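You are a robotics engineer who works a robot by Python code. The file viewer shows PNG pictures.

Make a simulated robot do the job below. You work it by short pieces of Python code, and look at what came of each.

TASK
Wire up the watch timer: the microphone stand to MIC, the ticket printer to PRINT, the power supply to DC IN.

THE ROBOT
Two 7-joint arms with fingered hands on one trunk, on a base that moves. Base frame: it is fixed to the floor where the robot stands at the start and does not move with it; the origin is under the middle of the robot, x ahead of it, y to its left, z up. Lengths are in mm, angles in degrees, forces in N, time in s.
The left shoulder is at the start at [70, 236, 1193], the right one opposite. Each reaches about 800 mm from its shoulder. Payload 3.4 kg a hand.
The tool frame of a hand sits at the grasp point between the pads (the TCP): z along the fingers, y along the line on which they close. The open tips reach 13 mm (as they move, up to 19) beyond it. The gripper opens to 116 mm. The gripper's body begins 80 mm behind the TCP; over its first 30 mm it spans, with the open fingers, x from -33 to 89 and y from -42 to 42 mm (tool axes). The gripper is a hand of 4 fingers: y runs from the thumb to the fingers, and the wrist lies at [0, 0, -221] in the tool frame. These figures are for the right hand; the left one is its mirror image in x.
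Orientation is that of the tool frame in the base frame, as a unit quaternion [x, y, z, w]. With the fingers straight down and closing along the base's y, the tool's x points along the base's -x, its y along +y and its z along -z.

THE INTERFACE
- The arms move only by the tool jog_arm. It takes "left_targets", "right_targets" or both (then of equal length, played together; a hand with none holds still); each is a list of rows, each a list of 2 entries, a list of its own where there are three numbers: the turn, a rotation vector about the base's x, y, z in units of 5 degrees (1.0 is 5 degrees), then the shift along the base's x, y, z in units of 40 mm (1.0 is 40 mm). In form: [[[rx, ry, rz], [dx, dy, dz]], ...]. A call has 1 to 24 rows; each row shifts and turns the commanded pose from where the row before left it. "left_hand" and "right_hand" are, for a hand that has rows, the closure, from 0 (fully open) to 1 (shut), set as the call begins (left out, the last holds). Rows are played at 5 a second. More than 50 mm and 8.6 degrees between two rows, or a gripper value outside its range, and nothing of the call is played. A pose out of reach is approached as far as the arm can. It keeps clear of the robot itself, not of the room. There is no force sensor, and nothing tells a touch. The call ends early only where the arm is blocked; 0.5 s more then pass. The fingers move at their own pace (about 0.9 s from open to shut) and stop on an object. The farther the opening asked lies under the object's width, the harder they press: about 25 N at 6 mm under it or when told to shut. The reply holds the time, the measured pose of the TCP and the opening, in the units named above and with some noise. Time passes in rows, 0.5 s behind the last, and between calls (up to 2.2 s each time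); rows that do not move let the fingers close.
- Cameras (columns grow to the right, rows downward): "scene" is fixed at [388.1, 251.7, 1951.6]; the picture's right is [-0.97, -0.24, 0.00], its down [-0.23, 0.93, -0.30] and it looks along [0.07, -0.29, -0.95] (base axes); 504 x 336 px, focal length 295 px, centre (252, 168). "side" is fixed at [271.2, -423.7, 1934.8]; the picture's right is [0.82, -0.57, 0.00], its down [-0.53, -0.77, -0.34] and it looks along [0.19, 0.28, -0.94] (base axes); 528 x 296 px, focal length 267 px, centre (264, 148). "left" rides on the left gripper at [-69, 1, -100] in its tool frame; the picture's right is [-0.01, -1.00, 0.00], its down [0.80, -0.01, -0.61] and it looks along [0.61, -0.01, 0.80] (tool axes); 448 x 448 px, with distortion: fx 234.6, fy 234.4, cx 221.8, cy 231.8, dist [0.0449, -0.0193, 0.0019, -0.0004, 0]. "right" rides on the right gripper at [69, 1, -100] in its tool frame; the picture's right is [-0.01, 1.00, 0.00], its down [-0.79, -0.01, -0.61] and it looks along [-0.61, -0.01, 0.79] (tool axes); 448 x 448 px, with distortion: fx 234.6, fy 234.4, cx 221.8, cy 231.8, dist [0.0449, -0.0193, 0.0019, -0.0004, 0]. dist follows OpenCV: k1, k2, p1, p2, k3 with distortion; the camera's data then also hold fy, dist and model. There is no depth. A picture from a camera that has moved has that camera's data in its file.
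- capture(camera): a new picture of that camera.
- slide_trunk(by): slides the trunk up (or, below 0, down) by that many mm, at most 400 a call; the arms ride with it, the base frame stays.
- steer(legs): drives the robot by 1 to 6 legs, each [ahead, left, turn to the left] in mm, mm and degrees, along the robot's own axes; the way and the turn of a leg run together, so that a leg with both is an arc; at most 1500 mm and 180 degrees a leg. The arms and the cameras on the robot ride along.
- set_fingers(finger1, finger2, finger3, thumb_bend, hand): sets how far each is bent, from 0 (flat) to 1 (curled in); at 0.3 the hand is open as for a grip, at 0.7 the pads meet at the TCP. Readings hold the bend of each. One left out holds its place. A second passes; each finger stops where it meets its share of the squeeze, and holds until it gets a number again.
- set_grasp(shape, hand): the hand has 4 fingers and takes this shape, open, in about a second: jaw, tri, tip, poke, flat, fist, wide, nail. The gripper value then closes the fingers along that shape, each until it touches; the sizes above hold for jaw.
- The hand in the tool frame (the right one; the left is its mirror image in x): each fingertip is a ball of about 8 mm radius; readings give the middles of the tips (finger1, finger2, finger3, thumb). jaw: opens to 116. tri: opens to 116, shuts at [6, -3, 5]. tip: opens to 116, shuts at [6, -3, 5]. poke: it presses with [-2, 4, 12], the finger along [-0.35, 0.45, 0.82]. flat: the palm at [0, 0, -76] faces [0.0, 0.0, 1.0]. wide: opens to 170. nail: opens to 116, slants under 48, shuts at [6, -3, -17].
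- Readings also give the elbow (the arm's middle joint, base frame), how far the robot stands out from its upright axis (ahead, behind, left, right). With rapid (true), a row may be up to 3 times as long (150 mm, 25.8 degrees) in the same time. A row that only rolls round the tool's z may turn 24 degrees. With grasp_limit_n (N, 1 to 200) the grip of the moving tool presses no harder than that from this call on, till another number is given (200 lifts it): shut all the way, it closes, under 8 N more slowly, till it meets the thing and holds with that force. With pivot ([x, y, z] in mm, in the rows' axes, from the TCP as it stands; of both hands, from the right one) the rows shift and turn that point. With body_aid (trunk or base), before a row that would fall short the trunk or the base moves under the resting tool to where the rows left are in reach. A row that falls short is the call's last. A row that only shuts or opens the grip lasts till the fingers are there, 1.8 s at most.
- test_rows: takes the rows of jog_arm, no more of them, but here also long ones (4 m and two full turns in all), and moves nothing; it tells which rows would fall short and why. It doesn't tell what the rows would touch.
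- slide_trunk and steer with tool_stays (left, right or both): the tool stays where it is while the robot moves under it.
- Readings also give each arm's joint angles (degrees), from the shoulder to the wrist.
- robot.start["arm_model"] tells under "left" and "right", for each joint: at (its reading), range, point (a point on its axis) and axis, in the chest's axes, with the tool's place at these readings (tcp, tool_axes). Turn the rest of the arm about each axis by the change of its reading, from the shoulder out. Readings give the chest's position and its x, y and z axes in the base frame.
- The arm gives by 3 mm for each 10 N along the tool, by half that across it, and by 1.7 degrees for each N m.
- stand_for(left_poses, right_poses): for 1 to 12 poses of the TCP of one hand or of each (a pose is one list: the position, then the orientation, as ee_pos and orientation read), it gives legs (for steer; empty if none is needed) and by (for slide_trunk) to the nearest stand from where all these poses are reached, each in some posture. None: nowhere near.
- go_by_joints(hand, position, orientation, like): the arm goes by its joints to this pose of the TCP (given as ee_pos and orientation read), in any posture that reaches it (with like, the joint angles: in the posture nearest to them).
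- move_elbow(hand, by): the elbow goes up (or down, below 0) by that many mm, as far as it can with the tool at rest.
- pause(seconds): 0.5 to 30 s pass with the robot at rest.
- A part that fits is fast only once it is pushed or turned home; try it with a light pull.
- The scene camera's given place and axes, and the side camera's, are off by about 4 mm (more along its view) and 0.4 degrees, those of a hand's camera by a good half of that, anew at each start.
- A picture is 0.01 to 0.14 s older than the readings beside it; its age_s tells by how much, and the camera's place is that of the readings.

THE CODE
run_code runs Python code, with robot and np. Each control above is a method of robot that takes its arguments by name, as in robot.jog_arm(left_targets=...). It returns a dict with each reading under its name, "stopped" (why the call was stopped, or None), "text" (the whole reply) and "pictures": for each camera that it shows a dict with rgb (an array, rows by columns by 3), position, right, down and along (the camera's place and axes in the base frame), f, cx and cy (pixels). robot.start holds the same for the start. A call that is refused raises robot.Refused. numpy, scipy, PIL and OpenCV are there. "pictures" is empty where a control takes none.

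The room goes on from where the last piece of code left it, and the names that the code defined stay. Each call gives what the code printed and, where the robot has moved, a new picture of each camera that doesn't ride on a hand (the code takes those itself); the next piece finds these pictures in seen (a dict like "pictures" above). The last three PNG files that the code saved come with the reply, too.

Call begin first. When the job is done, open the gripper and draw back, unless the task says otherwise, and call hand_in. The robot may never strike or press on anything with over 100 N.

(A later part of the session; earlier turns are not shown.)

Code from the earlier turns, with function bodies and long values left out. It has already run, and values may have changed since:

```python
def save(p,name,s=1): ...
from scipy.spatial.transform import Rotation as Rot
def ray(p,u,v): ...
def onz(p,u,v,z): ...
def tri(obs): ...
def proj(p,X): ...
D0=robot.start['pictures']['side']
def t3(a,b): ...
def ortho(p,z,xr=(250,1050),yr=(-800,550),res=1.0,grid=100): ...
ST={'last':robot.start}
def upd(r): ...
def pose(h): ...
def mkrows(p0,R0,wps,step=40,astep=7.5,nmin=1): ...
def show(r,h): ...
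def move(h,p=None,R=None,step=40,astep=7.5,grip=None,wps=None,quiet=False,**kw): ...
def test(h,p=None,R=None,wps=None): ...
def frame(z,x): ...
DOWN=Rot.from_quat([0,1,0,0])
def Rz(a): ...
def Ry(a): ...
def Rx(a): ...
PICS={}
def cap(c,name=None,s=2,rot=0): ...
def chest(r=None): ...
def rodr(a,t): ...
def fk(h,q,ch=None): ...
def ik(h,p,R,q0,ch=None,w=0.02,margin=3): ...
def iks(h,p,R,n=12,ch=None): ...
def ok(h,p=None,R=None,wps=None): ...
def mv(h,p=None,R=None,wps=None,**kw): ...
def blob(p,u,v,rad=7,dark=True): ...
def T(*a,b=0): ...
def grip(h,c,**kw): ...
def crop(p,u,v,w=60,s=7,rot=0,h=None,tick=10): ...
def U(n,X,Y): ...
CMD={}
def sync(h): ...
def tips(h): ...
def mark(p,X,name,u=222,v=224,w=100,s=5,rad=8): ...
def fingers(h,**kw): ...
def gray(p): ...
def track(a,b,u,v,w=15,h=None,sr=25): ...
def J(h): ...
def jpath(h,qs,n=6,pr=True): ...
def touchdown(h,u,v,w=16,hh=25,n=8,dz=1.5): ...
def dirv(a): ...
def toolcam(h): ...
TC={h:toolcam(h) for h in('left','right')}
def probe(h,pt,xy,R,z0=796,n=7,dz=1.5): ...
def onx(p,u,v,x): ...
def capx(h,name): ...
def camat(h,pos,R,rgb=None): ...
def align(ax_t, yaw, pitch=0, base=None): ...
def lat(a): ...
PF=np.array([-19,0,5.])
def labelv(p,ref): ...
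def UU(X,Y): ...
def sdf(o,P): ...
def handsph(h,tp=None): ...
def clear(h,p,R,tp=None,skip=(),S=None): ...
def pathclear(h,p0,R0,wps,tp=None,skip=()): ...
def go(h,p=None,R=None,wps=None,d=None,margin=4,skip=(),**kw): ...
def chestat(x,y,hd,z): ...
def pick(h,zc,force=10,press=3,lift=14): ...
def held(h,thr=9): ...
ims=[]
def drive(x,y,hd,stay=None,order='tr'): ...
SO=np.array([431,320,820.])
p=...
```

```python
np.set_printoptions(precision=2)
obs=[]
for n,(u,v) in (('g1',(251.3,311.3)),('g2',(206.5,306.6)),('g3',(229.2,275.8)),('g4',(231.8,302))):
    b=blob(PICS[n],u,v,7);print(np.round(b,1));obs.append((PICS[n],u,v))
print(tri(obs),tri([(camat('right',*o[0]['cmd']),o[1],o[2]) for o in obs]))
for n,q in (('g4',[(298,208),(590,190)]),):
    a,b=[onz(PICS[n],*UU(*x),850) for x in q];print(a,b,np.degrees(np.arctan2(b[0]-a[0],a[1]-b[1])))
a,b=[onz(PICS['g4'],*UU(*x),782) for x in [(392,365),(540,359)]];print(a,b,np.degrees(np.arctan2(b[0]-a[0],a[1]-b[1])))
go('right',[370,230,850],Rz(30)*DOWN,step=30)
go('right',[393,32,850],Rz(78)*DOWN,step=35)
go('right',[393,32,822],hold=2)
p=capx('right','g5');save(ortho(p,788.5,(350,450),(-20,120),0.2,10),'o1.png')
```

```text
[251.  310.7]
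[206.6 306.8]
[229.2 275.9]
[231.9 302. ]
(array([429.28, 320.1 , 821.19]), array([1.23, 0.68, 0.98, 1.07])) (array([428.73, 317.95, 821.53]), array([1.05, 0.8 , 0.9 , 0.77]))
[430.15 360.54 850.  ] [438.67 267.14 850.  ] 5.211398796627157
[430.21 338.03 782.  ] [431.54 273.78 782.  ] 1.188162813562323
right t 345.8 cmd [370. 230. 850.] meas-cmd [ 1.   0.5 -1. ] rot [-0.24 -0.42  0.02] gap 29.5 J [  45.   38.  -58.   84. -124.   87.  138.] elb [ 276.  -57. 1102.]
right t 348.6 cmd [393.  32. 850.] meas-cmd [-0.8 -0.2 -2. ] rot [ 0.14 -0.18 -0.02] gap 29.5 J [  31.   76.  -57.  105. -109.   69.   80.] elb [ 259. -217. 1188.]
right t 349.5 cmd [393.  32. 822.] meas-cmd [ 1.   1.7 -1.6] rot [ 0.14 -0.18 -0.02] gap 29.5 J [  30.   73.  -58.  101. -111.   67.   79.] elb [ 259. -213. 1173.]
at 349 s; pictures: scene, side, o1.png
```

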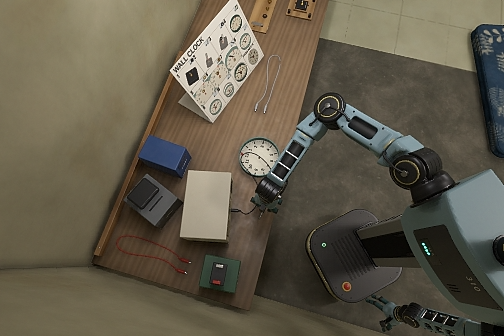

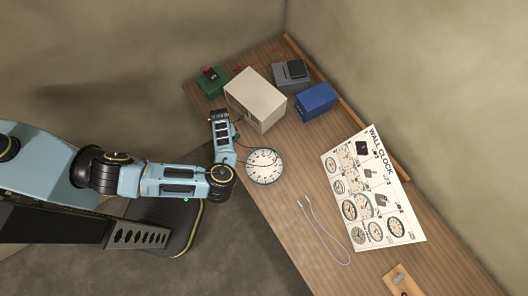

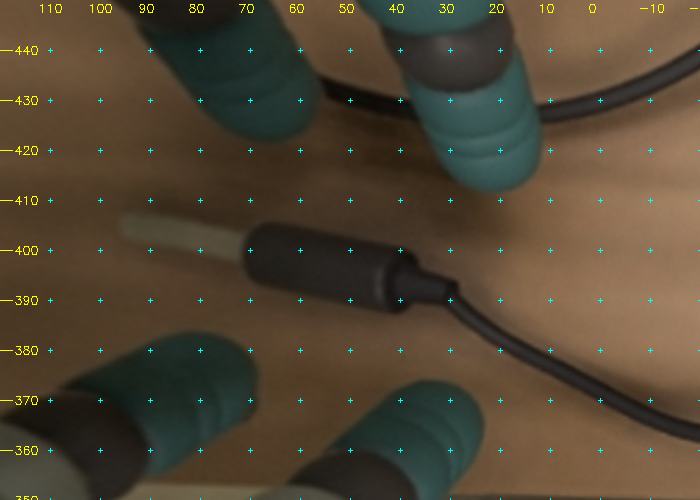

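```python
YS=4.3;SOc=np.array([428.7,318.3,821.3])
go('right',d=[-1.2,0.4,-5],R=Rz(78.4)*DOWN,quiet=True)
PK=pick('right',795.3,lift=12)
R3=Rz(-1.5)*Ry(-1)*DOWN
go('right',wps=[([390,90,835],Rz(70)*DOWN),([372,240,835],Rz(25)*DOWN),(SOc-12*dirv(YS)-R3.apply([-63,5,6.8]),R3)],step=25,astep=7,hold=1,check=False)
p=capx('right','g6');print(held('right'))
save(crop(p,228,260,30,9,h=65),'c2.png')
```

```text
right t 352.1 cmd [391.8  32.4 795.3] meas-cmd [ 0.5  1.  -0.2] rot [ 0.14 -0.18  0.08] gap 29.5 J [  28.   70.  -60.   97. -113.   64.   78.] elb [ 258. -203. 1158.]
right grip 1.0 gap 0.0 [0.7, 0.67, 0.68, 0.7] [[18.8, 6.5, 6.1], [-19.2, 12.8, 5.1], [-18.7, -11.8, 4.5], [17.8, -3.7, 4.5]]
[[18.8, 6.5, 6.1], [-19.3, 12.7, 4.2], [-18.7, -11.8, 4.5], [17.8, -3.7, 4.5]]
right t 356.5 cmd [391.8  32.4 792.3] meas-cmd [-0.7  2.5  2.4] rot [ 0.07 -0.09  0.08] gap 0.0 J [  28.   70.  -60.   97. -113.   64.   78.] elb [ 257. -206. 1159.]
right t 358.5 cmd [391.8  32.4 807.3] meas-cmd [-0.5  1.5 -0.5] rot [ 0.14 -0.18  0.08] gap 0.0 J [  29.   72.  -59.   99. -112.   65.   79.] elb [ 258. -210. 1167.]
[[18.8, 6.5, 6.1], [-19.7, 13.2, 4.0], [-18.7, -11.8, 4.5], [18.2, -4.9, 4.7]]
right t 362.1 cmd [353.52 314.05 827.  ] meas-cmd [-0.62  1.05 -0.2 ] rot [-0.33 -0.14 -0.11] gap 0.0 J [  49.   19.  -57.   64. -133.   86.  167.] elb [ 249.   28. 1089.]
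True
at 363 s; pictures: scene, side, c.png, c2.png
```

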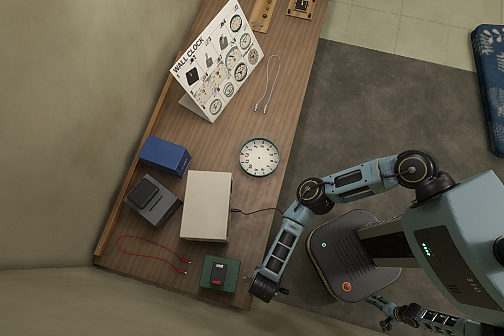

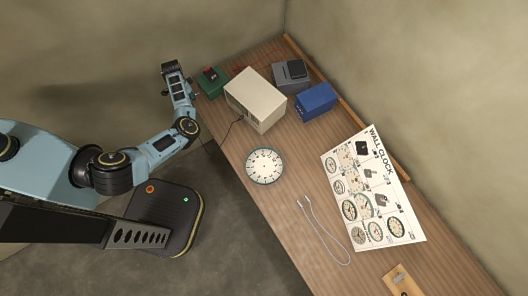

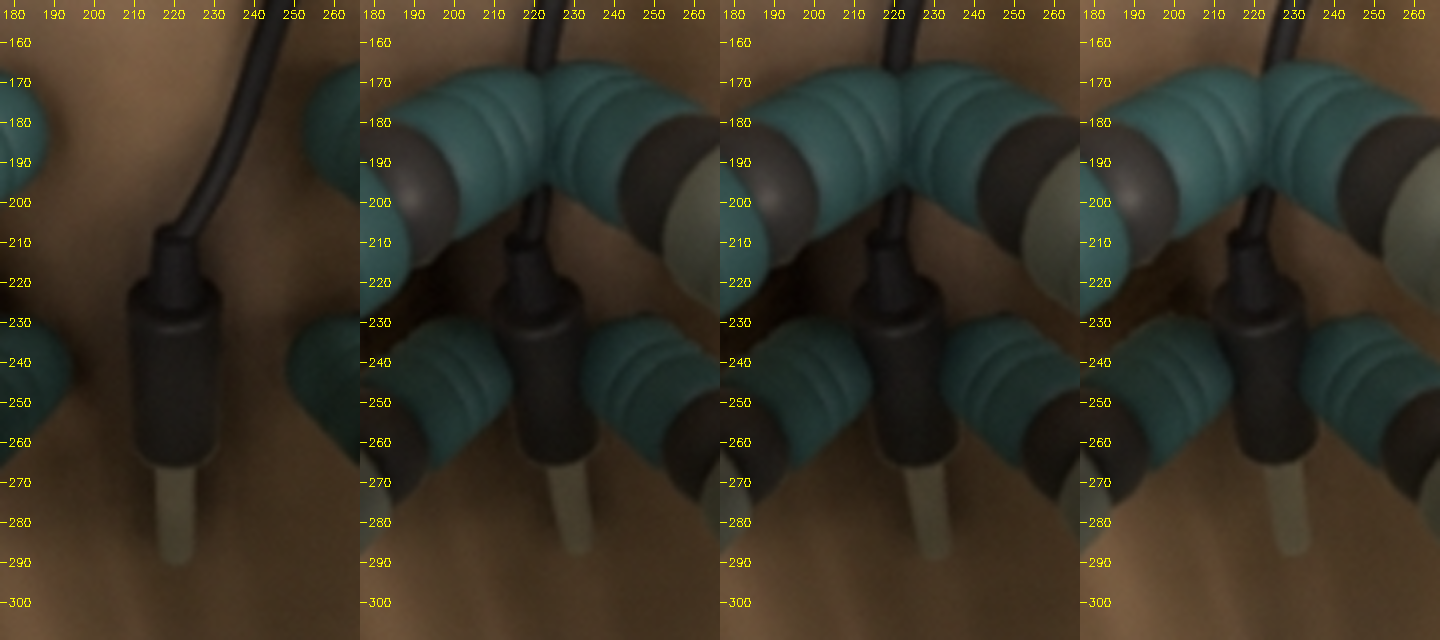

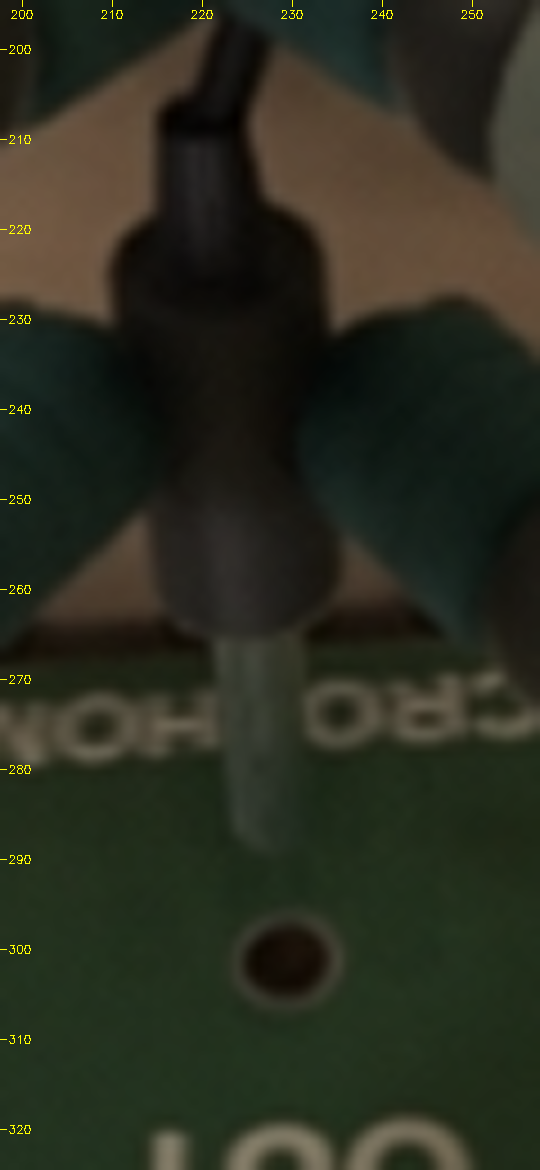

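```python
c=TC['right']
A=onz(c,227.2,284.7,6.9);B=onz(c,220,209.5,5.2);ax=(A-B)/np.linalg.norm(A-B);tip=A+3*ax;print(tip,ax)
def corr(h,uv,tip,SKc,yaw):
    # hand shift that puts the seen socket on the plug's line; depth from the face's known plane
    cm=camat(h,*CMD[h]);o,d=ray(cm,*uv);n=dirv(yaw);X=o+d*((SKc-o)@n)/(d@n)
    T=CMD[h][0]+CMD[h][1].apply(tip);e=X-T;dist=e@n
    return e-dist*n,dist,X
e,dist,X=corr('right',(229.4,301.2),tip,SOc,YS);print(e,dist,X)
RI=align(ax,YS)
go('right',X-6*dirv(YS)-RI.apply(tip),RI,hold=1,check=False)
p1=cap('right');uv=blob(p1,*proj(camat('right',*CMD['right']),X)[0]+[0,0.5],6);e,dist,X2=corr('right',uv,tip,SOc,YS);print(uv,e,dist)
ims=[p1]
if np.linalg.norm(e)<2.5:
    go('right',d=e*0.8+3*dirv(YS),hold=1,check=False);ims.append(cap('right'))
    go('right',d=5*dirv(YS),step=2.5,hold=1,check=False);ims.append(cap('right'))
    b=track(p1,ims[-1],222,222,11,14)[0];print(b)
    if np.abs(b).max()<2:
        go('right',d=5*dirv(YS),step=2.5,hold=1,check=False);ims.append(cap('right'))
save(np.hstack([crop(p,226,270,28,6,h=70) for p in ims]),'c.png')
```

```text
[-62.18   3.3    6.98] [-1.    0.06  0.03]
[-0.01  0.09  2.15] 12.980438418615607 [428.81 316.78 823.26]
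right t 363.8 cmd [360.52 312.27 828.54] meas-cmd [ 0.08  3.23 -0.84] rot [-0.17 -0.05 -0.01] gap 0.0 J [  49.   19.  -58.   64. -133.   86.  164.] elb [ 255.   29. 1089.]
(np.float64(227.68436372840605), np.float64(292.7981395937481)) [ 0.02 -0.2   0.06] 5.999999999999981
right t 364.7 cmd [363.53 312.34 828.59] meas-cmd [-0.13  2.06 -0.69] rot [-0.17 -0.16 -0.01] gap 0.0 J [  49.   19.  -58.   63. -133.   85.  164.] elb [ 253.   30. 1090.]
right t 365.6 cmd [368.51 312.71 828.59] meas-cmd [-0.21  1.49 -0.49] rot [-0.17 -0.16 -0.01] gap 0.0 J [  50.   18.  -58.   62. -132.   85.  163.] elb [ 256.   31. 1094.]
[ 0.04 -0.05]
right t 366.8 cmd [373.5  313.09 828.59] meas-cmd [-0.8   2.51 -0.69] rot [-0.17 -0.05  0.11] gap 0.0 J [  50.   18.  -57.   60. -132.   85.  162.] elb [ 255.   34. 1094.]
at 367 s; pictures: scene, side, c.png
```

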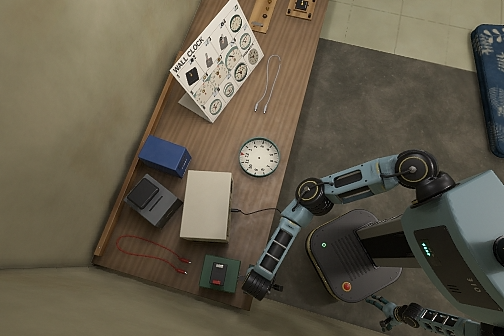

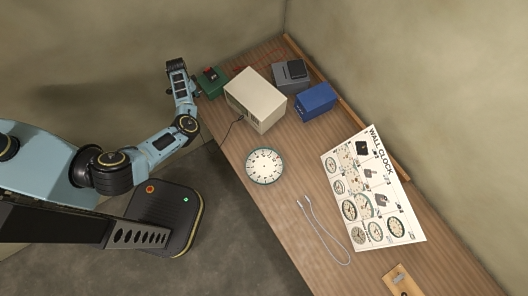

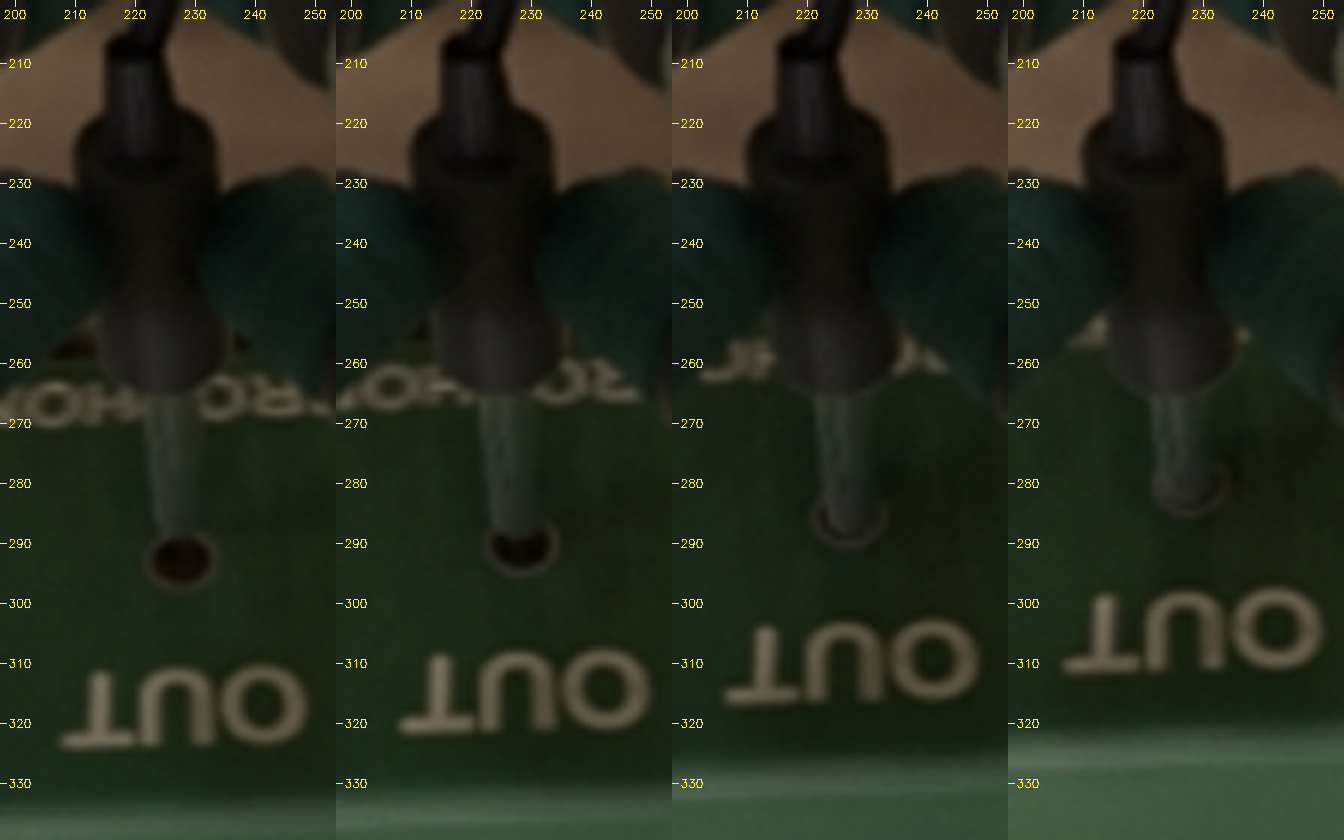

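```python
pp=ims[-1];ims=[pp];s0=cap('side')
for i in range(3):
    go('right',d=4*dirv(YS),step=2,hold=1,check=False,margin=0)
    p=cap('right');ims.append(p);print('label',track(pp,p,228,305-3*i,22,9)[0],'plug',track(p1,p,222,222,11,14)[0]);pp=p
s=cap('side');print('stand',track(D0,s,208,74,7),track(s0,s,212,84,12))
save(np.hstack([crop(p,226,260,28,6,h=70) for p in ims]),'c.png')
```

```text
right t 368.4 cmd [377.49 313.39 828.59] meas-cmd [-0.89  2.01  0.11] rot [-0.17 -0.05  0.11] gap 0.0 J [  51.   18.  -57.   59. -132.   84.  161.] elb [ 254.   34. 1098.]
label [-0.21 -3.  ] plug [ 0.15 -0.34]
right t 369.6 cmd [381.48 313.69 828.59] meas-cmd [-2.58  0.21 -0.39] rot [-0.4  -0.05 -0.01] gap 0.0 J [  51.   18.  -57.   58. -132.   84.  161.] elb [ 257.   37. 1100.]
label [-0.65 -3.74] plug [ 0.16 -0.69]
right t 370.6 cmd [385.47 313.99 828.59] meas-cmd [-2.27  1.51 -0.29] rot [-0.29 -0.05 -0.01] gap 0.0 J [  52.   17.  -57.   56. -132.   84.  160.] elb [ 254.   42. 1099.]
label [-0.76 -3.66] plug [ 0.33 -0.71]
stand (array([-0.01,  0.15]), np.float32(0.95391685)) (array([ 0.06, -0.02]), np.float32(0.9802169))
at 371 s; pictures: scene, side, c.png
```

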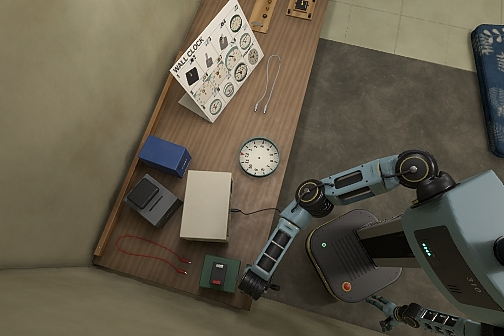

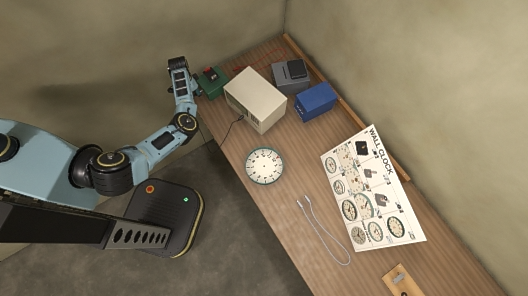

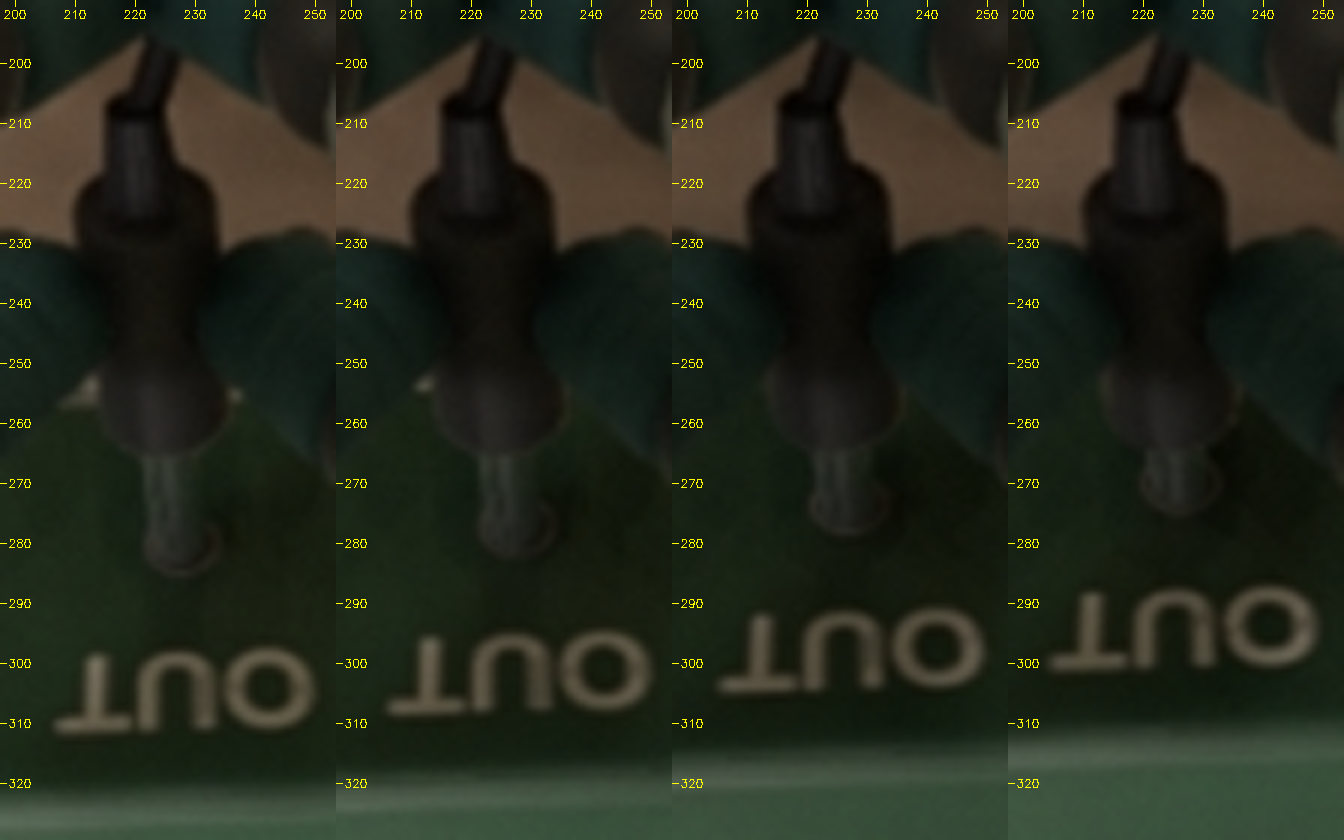

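```python
pinch=CMD['right'][0]+CMD['right'][1].apply(PF)
grip('right',0.72,grasp_limit_n=200);r=upd(robot.pause(seconds=0.5));print(r['right_fingertips'])
R2=Rz(YS)*Ry(-10)*DOWN
go('right',pinch+[0,0,-1.5]-23*dirv(YS)-R2.apply(PF),R2,step=8,astep=4,hold=2)
p=capx('right','g7');save(crop(p,222,260,40,8,h=60),'c.png')
```

```text
right grip 0.72 gap 32.0 [0.59, 0.59, 0.59, 0.6] [[18.8, 23.6, 3.3], [-18.5, 23.8, 3.6], [-19.4, -24.6, 3.8], [18.5, -23.6, 5.2]]
[[18.8, 23.6, 3.3], [-19.1, 25.2, 3.8], [-19.4, -24.6, 3.8], [18.5, -23.6, 5.2]]
right t 373.2 cmd [362.13 311.03 824.24] meas-cmd [-0.93  1.07  0.46] rot [-0.03 -0.22  0.07] gap 31.8 J [  47.   22.  -62.   72. -140.   83.  168.] elb [ 254.   14. 1083.]
at 373 s; pictures: scene, side, c.png
```

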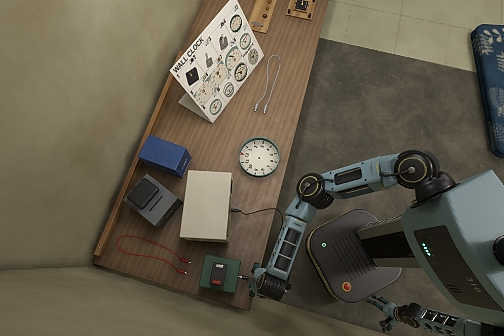

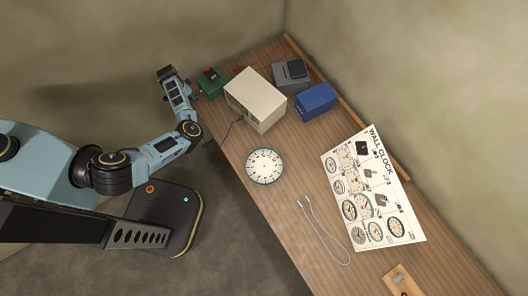

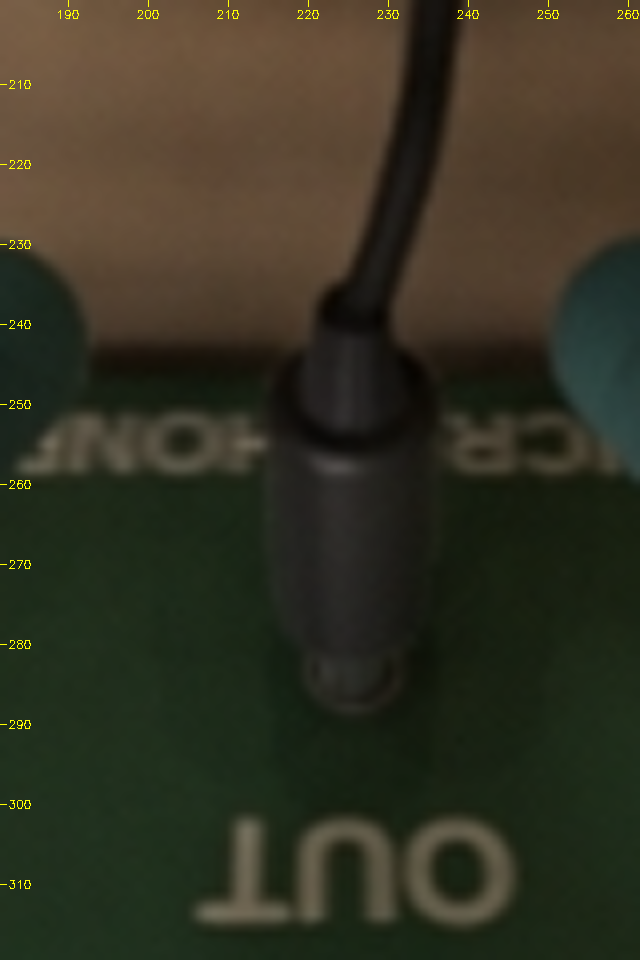

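```python
go('right',d=1.9*lat(YS),hold=1,check=False)
grip('right',1.0,grasp_limit_n=25);r=upd(robot.pause(seconds=0.5));print(r['right_fingertips'])
p1=cap('right');ims=[p1];s0=cap('scene')
def push(h,yaw,n,ref,lab,sc,dz=2.5,w=(22,9)):
    ims=[];last=0;st=0
    for i in range(n):
        r=go(h,d=dz*dirv(yaw),hold=2,check=False,margin=0,quiet=True)
        p=cap(h);ims.append(p);l=track(ref,p,*lab,*w,sr=40)[0];s=track(s0,cap('scene'),*sc,sr=5)[0]
        print('defl %.1f'%((pose(h)[0]-CMD[h][0])@dirv(yaw)),'label',l,'box px',s,np.array(ST['last'][h+'_fingertips'])[1:3,1])
        if np.abs(s).max()>0.6:print('SLIDES');break
    return ims
ims+=push('right',YS,6,p1,(224,309),(214,272,11))
save(np.hstack([crop(p,222,275,22,5,h=55) for p in ims]),'c.png')
```

```text
right t 373.9 cmd [361.99 312.92 824.24] meas-cmd [-0.69  0.38 -0.74] rot [-0.16 -0.11  0.17] gap 31.8 J [  48.   22.  -62.   71. -140.   83.  168.] elb [ 253.   18. 1084.]
right grip 1.0 gap 0.1 [0.69, 0.68, 0.69, 0.7] [[19.4, 7.9, 6.9], [-19.0, 11.3, 4.8], [-18.1, -9.7, 4.8], [17.4, -4.2, 5.9]]
[[18.9, 6.9, 6.0], [-18.7, 3.0, 2.1], [-19.2, -3.3, 2.4], [18.2, -1.4, 4.6]]
defl -1.0 label [ 0.03 -2.9 ] box px [-0.   -0.01] [ 3.7 -3.7]
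defl -2.3 label [-1.36 -3.43] box px [-0.   -0.01] [ 3.5 -5.3]
defl -3.7 label [-1.89 -3.83] box px [-0.   -0.01] [ 3.5 -5.3]
defl -6.1 label [-2.  -4.3] box px [-0.01 -0.01] [ 3.5 -5.3]
defl -9.4 label [-2.21 -4.51] box px [-0.01 -0.01] [ 3.5 -5.3]
defl -10.1 label [-2.03 -5.6 ] box px [-0.1  -0.01] [ 3.5 -5.3]
at 392 s; pictures: scene, side, c.png
```

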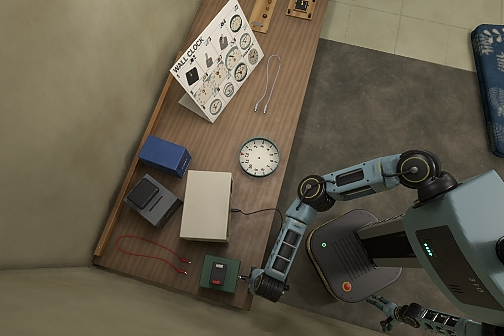

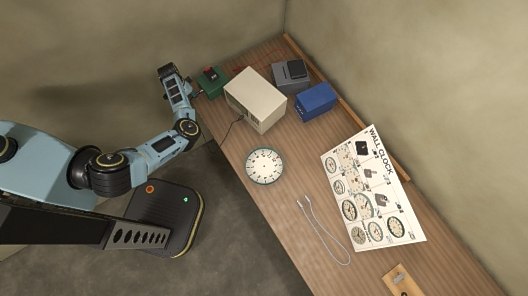

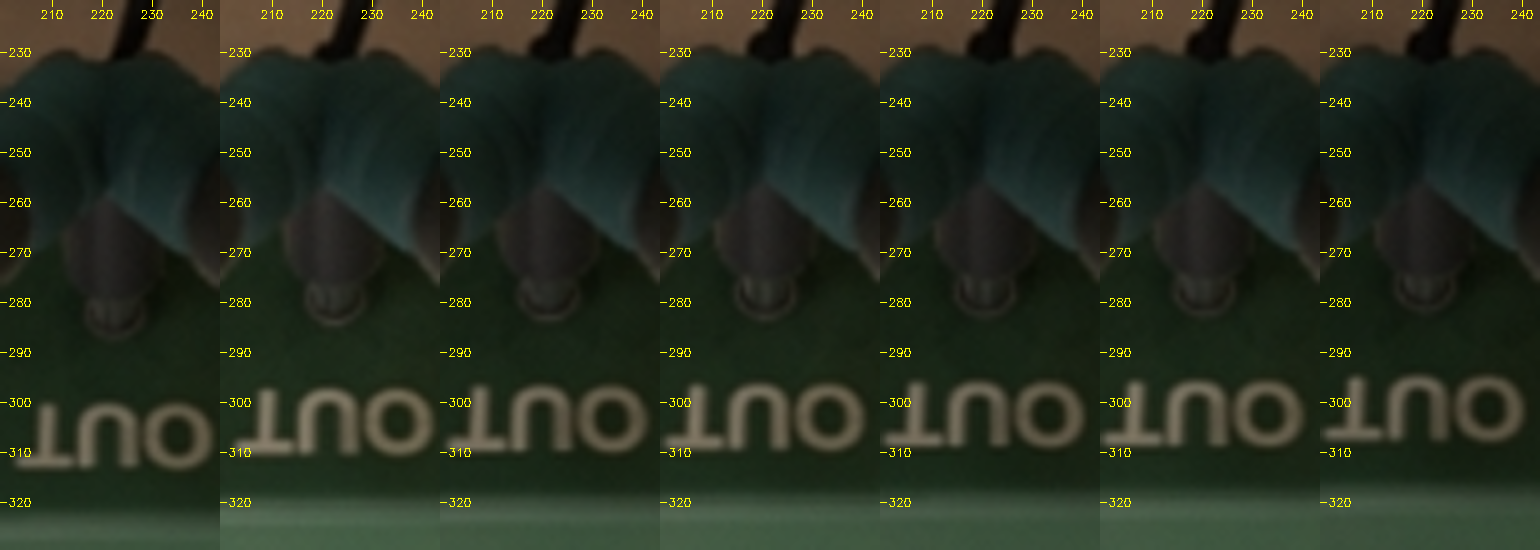

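```python
go('right',d=-15*dirv(YS),step=5,hold=1,check=False)
grip('right',0.74,grasp_limit_n=200)
go('right',d=[0,0,-2.5],hold=2,check=False)
p0=capx('right','g8')
grip('right',1.0,grasp_limit_n=10);r=upd(robot.pause(seconds=0.5));print(r['right_fingertips'])
p1=cap('right')
save(np.hstack([crop(p,222,265,30,7,h=55) for p in (p0,p1)]),'c.png')
```

```text
right t 395.1 cmd [361.99 312.92 824.24] meas-cmd [-0.49  3.28  1.36] rot [-0.02 -0.45  0.07] gap 0.1 J [  48.   21.  -62.   71. -140.   83.  168.] elb [ 253.   17. 1085.]
right grip 0.74 gap 28.3 [0.6, 0.59, 0.6, 0.61] [[18.8, 21.8, 3.8], [-19.2, 23.2, 5.1], [-19.2, -22.6, 4.8], [18.2, -23.6, 5.3]]
right t 397.5 cmd [361.99 312.92 821.74] meas-cmd [-0.59  1.78  0.16] rot [-0.05 -0.22  0.3 ] gap 28.9 J [  48.   21.  -62.   70. -140.   83.  168.] elb [ 254.   16. 1084.]
right grip 1.0 gap 0.0 [0.69, 0.69, 0.69, 0.7] [[19.1, 9.2, 5.8], [-18.5, 9.5, 5.2], [-18.8, -9.6, 4.8], [17.5, -2.1, 5.9]]
[[18.8, 8.1, 5.1], [-19.0, 7.6, 4.4], [-19.4, -6.2, 4.2], [18.2, -3.1, 4.5]]
at 401 s; pictures: scene, side, c.png
```

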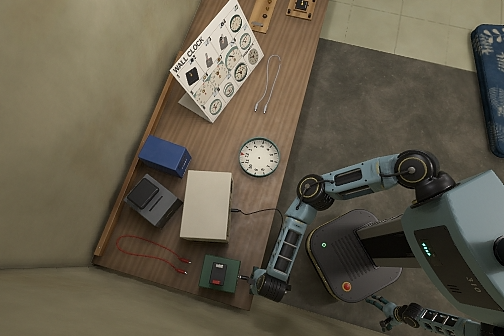

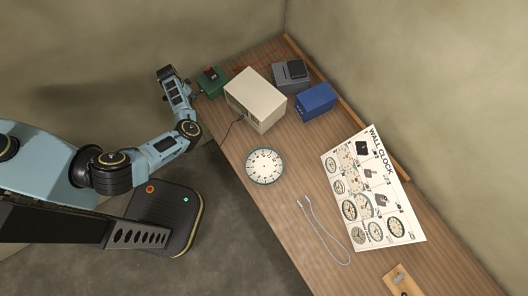

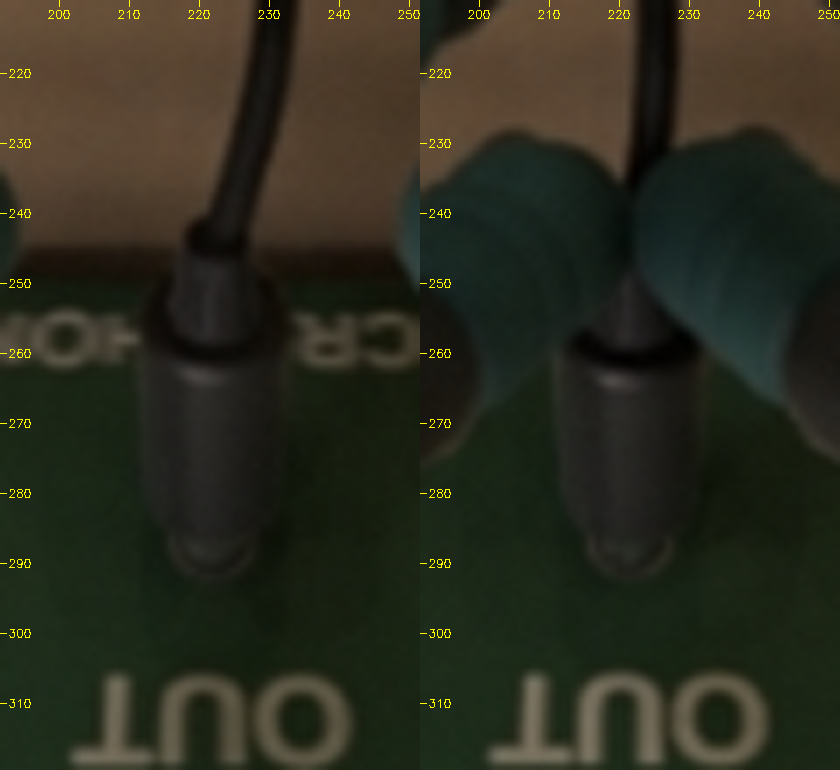

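```python
ims=[p1];s0=cap('scene')
ims+=push('right',YS,5,p1,(222,312),(214,272,11),dz=3)
save(np.hstack([crop(p,222,275,22,5,h=55) for p in ims]),'c.png')
```

```text
defl -3.2 label [-0.41  0.05] box px [-0.   -0.01] [ 7.6 -6.2]
defl -5.1 label [-1.08 -1.93] box px [-0.01 -0.01] [ 7.6 -6.2]
defl -4.7 label [-0.33 -3.61] box px [-0.01 -0.01] [ 7.6 -6.2]
defl -4.3 label [-0.91 -7.03] box px [-0. -0.] [ 7.6 -6.2]
defl -3.4 label [-0.92 -8.42] box px [-0.01 -0.01] [ 7.6 -6.2]
at 414 s; pictures: scene, side, c.png
```

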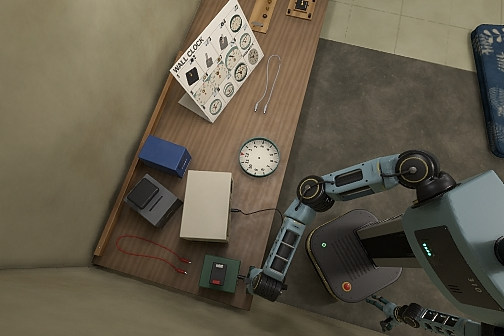

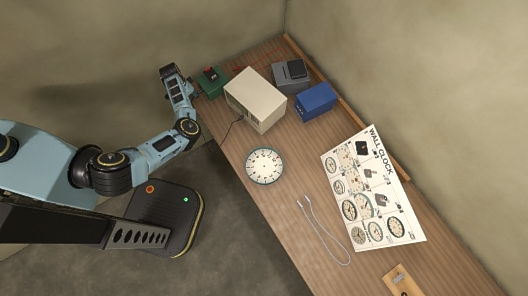

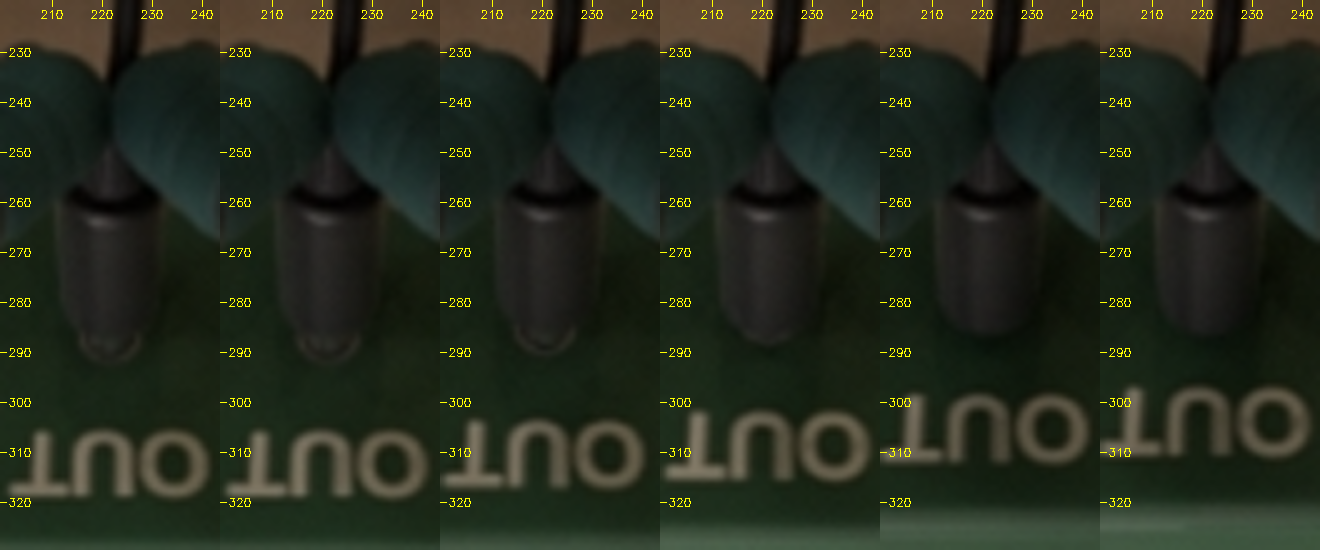

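```python
ims=[ims[-1]]+push('right',YS,3,p1,(222,312),(214,272,11),dz=1.7)
save(np.hstack([crop(p,222,275,22,6,h=55) for p in ims]),'c.png')
```

```text
defl -4.7 label [-0.85 -8.91] box px [-0.01 -0.  ] [ 7.6 -6.2]
defl -6.5 label [-1.   -9.79] box px [-0.01 -0.01] [ 7.6 -7.6]
defl -7.1 label [ -0.73 -11.63] box px [-0.01 -0.01] [ 7.6 -7.6]
at 423 s; pictures: scene, side, c.png
```

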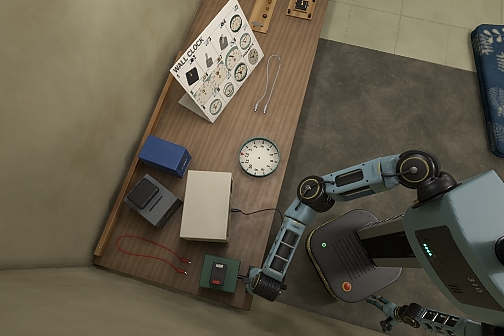

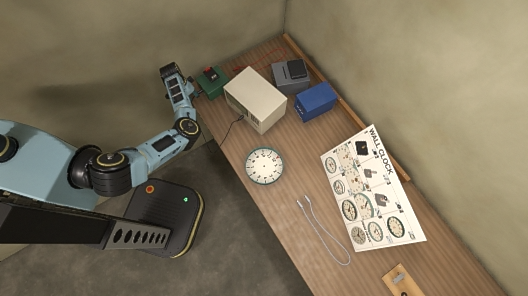

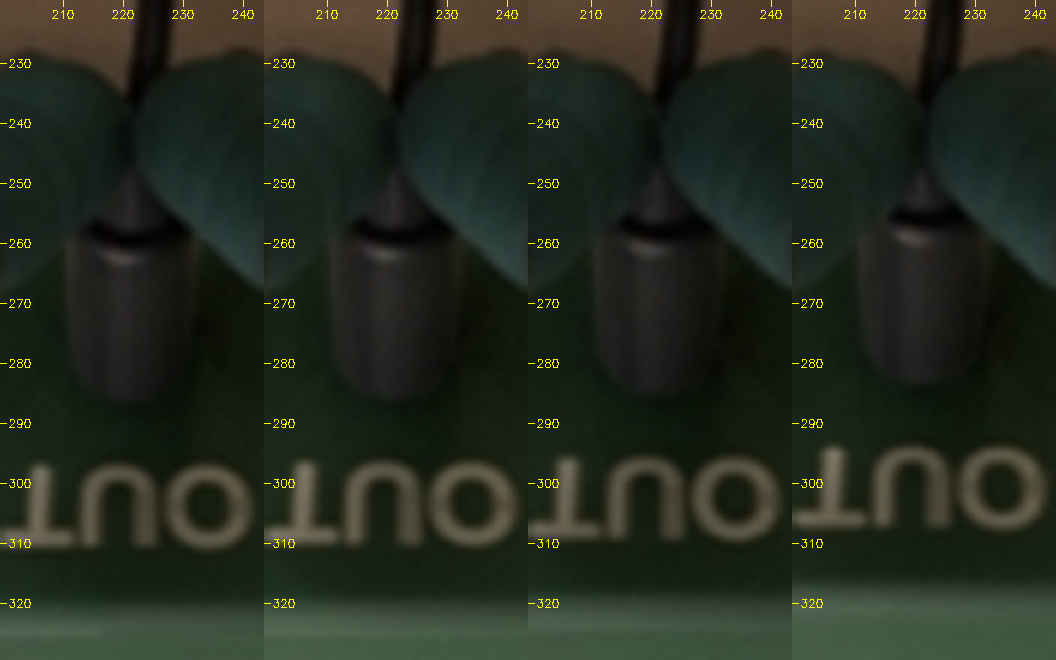

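```python
ims=[]
for dd in (7,2.5):
    go('right',d=-dd*dirv(YS),step=3,hold=1,check=False,margin=0);ims.append(cap('right'))
grip('right',0.7,grasp_limit_n=200);ims.append(cap('right'))
save(np.hstack([crop(p,222,275,22,6,h=55) for p in ims]),'c.png')
go('right',d=[-10,0,55],step=20)
go('right',[405,255,905],Rz(70)*DOWN,step=20,hold=2)
p=capx('right','g9');u,v=proj(p,[420,320,821])[0]
save(crop(p,u,v,40,10),'c2.png')
```

```text
right t 425.9 cmd [375.06 313.91 821.74] meas-cmd [-1.06  2.09 -0.04] rot [-0.03 -0.34  0.18] gap 0.0 J [  49.   20.  -61.   67. -139.   82.  165.] elb [ 255.   22. 1088.]
right t 427.4 cmd [372.56 313.72 821.74] meas-cmd [1.94 1.48 0.56] rot [-0.03 -0.34  0.18] gap 0.0 J [  48.   21.  -62.   68. -140.   82.  166.] elb [ 254.   23. 1087.]
right grip 0.7 gap 34.4 [0.58, 0.58, 0.58, 0.58] [[19.0, 24.5, 4.6], [-19.4, 26.3, 4.9], [-19.1, -26.1, 5.3], [17.8, -25.1, 4.7]]
right t 430.5 cmd [362.56 313.72 876.74] meas-cmd [-2.46 -0.52 -0.84] rot [-0.04 -0.22  0.18] gap 34.5 J [  50.   24.  -60.   79. -137.   91.  169.] elb [ 268.    7. 1098.]
right t 432.9 cmd [405. 255. 905.] meas-cmd [-0.2  1.5  0. ] rot [ 0.12  0.23 -0.04] gap 34.5 J [  57.   36.  -62.   77. -117.   91.   94.] elb [ 294.  -31. 1134.]
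at 433 s; pictures: scene, side, c.png, c2.png
```

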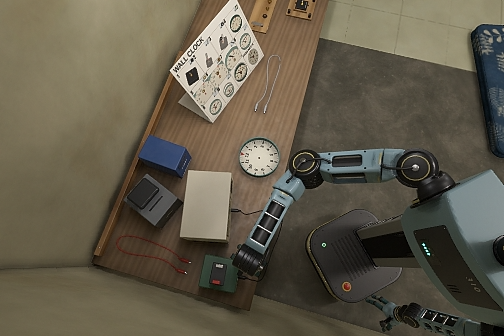

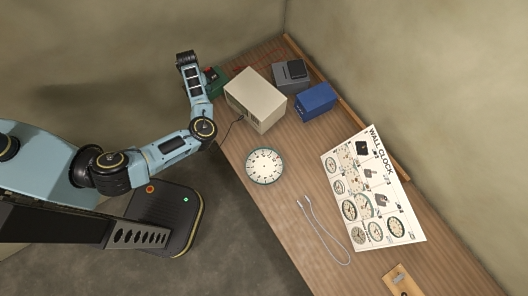

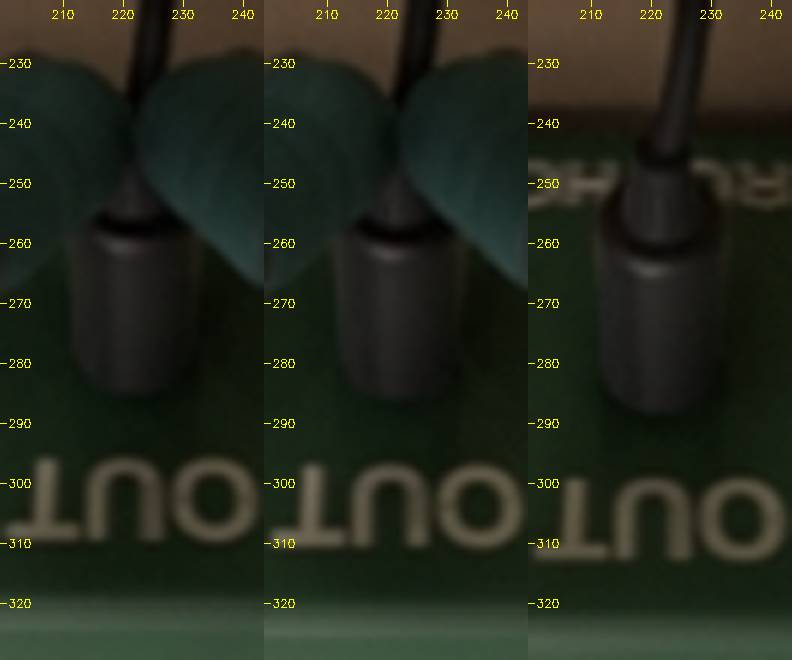

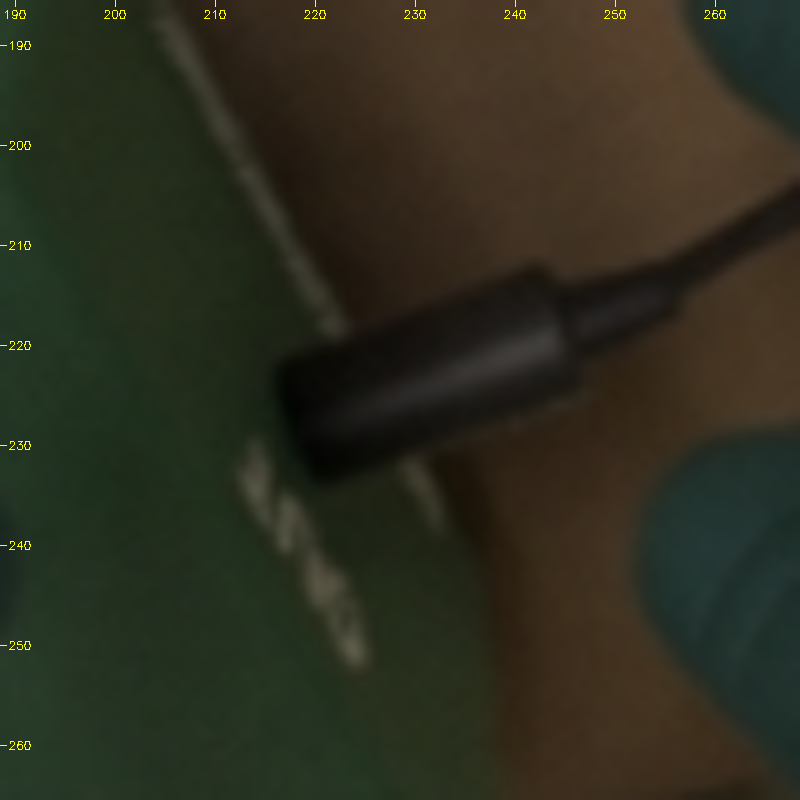

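```python
np.set_printoptions(precision=1)
go('right',[390,80,1010],Rz(80)*DOWN,step=35)
drive(-100,-170,0,None,'rt')
save(ortho(cap('scene'),781,(250,1000),(-750,450),1.0,100),'o1.png')
```

```text
right t 434.7 cmd [ 390.   80. 1010.] meas-cmd [ 2.6 -0.1 -2.1] rot [ 0.1 -0.1 -0.1] gap 34.5 J [ 51.  76. -50. 113. -98.  94.  84.] elb [ 277. -201. 1211.]
base [-103.9, -172.1, -0.0] stopped None out [482.0, 263.0, 363.0, 567.0] t 439.0
left t 439.0 pos [21.7, 61.2, 492.3] q [0.004, 0.991, -0.001, 0.131] gap 115.7 J [-21.9, 15.6, -35.4, 50.3, 139.0, 15.1, -12.9] elb [-106.5, 125.3, 995.6] stopped: None
right t 439.0 pos [317.2, -525.3, 1008.3] q [-0.34, 0.941, 0.001, 0.0] gap 34.5 J [50.7, 75.4, -50.4, 112.6, -98.1, 94.6, 83.6] elb [46.6, -665.7, 1210.9] stopped: None
at 439 s; pictures: scene, side, o1.png
```

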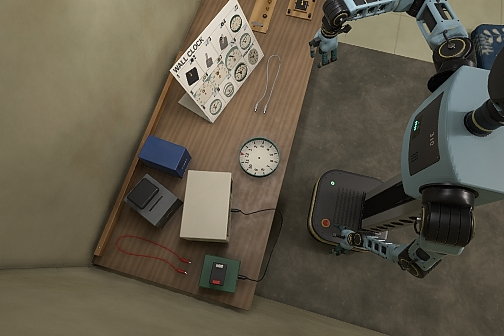

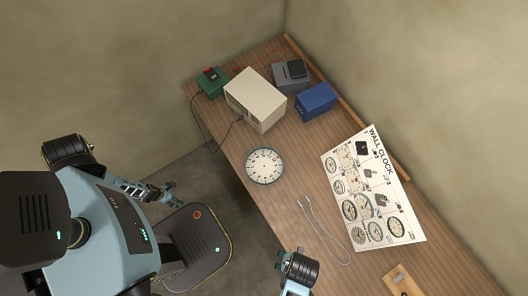

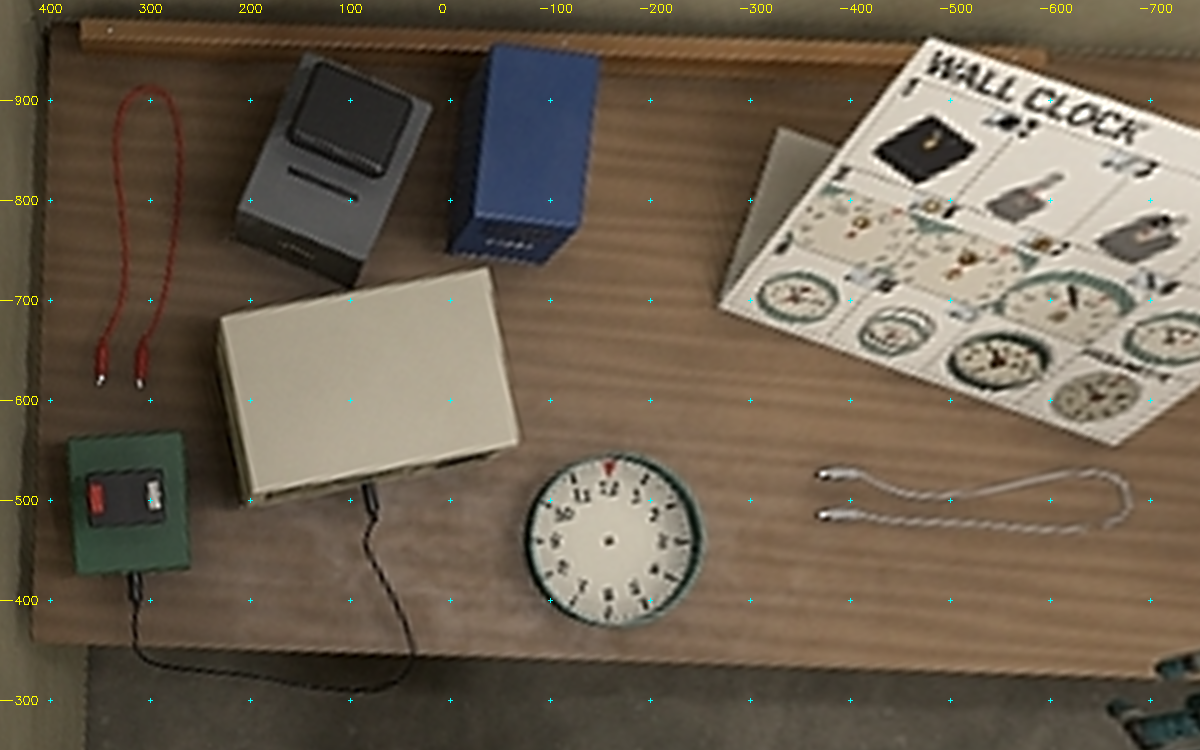

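```python
_=iks('left',[250,20,1000],DOWN,n=10)
print('giver pick');_=iks('left',[492,-345,795],Rz(90)*DOWN,n=6,ch=chestat(50,-450,0,1250))
Rg=Rz(-45)*Ry(-90)*Rz(90)*DOWN
print('giver show',Rg.as_matrix());_=iks('left',[470,-330,880],Rg,n=8,ch=chestat(-50,-330,0,1200))
```

```text
[ 113.3   57.9 -121.2  132.1   91.8  -73.6  160.9] elbow [ 127.7  286.1 1306. ]
[  37.9   50.3  -42.1  132.1   68.5 -112.   154.4] elbow [ 102.6  265.8 1117.4]
[-39.4 141.4  29.  132.2 -72.2  50.  -23.6] elbow [ 129.5  227.1 1409.9]
[  60.3   59.7  -65.9  132.1 -102.2   98.1  -21.3] elbow [ 114.6  290.6 1184.6]
[  96.3   61.4 -103.4  132.1  -93.    82.1  -19.1] elbow [ 124.4  294.4 1264.4]
[ 82.1  62.2 -88.7 132.1 -96.5  88.3 -19.7] elbow [ 121.1  296.  1233.6]
giver pick
[  9.7 -20.   -4.2  86.3 160.8  97.8   5.2] elbow [ 189.8 -307.8 1002.3]
[  95.1   10.4 -144.    86.2  -76.8   38.    66.8] elbow [ 390.7 -179.3 1251.4]
[  38.8   25.   -64.1   86.3 -134.8   86.3   52. ] elbow [ 290.2 -120.1 1056.4]
[  35.5   23.4  -59.3   86.3 -138.3   88.4   49.7] elbow [ 281.5 -126.5 1046.2]
giver show [[-0.7  0.   0.7]
 [-0.7  0.  -0.7]
 [-0.  -1.  -0. ]]
[  7.3  23.9 -40.9  91.9 161.  -10.3  41.5] elbow [ 72.6   1.1 947. ]
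[   5.5   21.8  -37.9   91.9  -32.8   11.4 -127. ] elbow [ 65.9  -6.9 942.8]
[  -7.1  -20.     3.5   91.9 -104.    49.2  -98.5] elbow [  14.9 -184.2  940.8]
[   1.8   16.8  -31.2   91.9  -55.7   15.3 -109.6] elbow [ 51.3 -27.7 934.6]
[ 17.   31.5 -55.5  91.9  43.8  12.8 169. ] elbow [105.4  30.5 969.8]
[ -3.8   4.7 -18.5  91.9 -80.5  26.6 -97. ] elbow [ 27.2 -78.8 925.3]
[ -2.3   8.7 -22.4  91.9 -74.5  22.8 -99. ] elbow [ 33.7 -61.6 927. ]
[  33.4   37.4  -77.9   91.9 -102.3  -24.7  -31.5] elbow [ 152.2   51.6 1007.7]
at 439 s; pictures: none, as the robot has not moved
```

```python
q=np.array([-15,25,-45,60,-120,25,-20.]);p,R,pts=fk('left',q);print(p,R,pts[3])
r=upd(robot.go_by_joints(hand='left',position=list(p),orientation=list(Rot.from_matrix(R).as_quat()),like=list(q)));show(r,'left');sync('left')
print(robot.test_rows(left_targets=mkrows(*CMD['left'],[([170,40,750],DOWN),([230,20,1000],DOWN)],1e4,170))['text'])
```

```text
[ 27.1  -7.9 526.2] [[-0.3 -1.  -0. ]
 [-0.9  0.3 -0.4]
 [ 0.4 -0.1 -0.9]] [ -77.8  166.  1000.8]
left t 443.6 pos [28.0, -7.9, 526.7] q [-0.58, 0.789, -0.157, -0.13] gap 115.7 J [-15.4, 25.3, -44.8, 60.6, -120.4, 25.3, -19.7] elb [-76.0, 166.9, 1000.9] stopped: None
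every row is in reach
left fingertips at the last pose, as now bent (base frame): [[248.0, 86.0, 994.0], [210.0, 86.0, 994.0], [210.0, -46.0, 995.0], [248.0, -46.0, 995.0]]
at 444 s; pictures: scene, side
```

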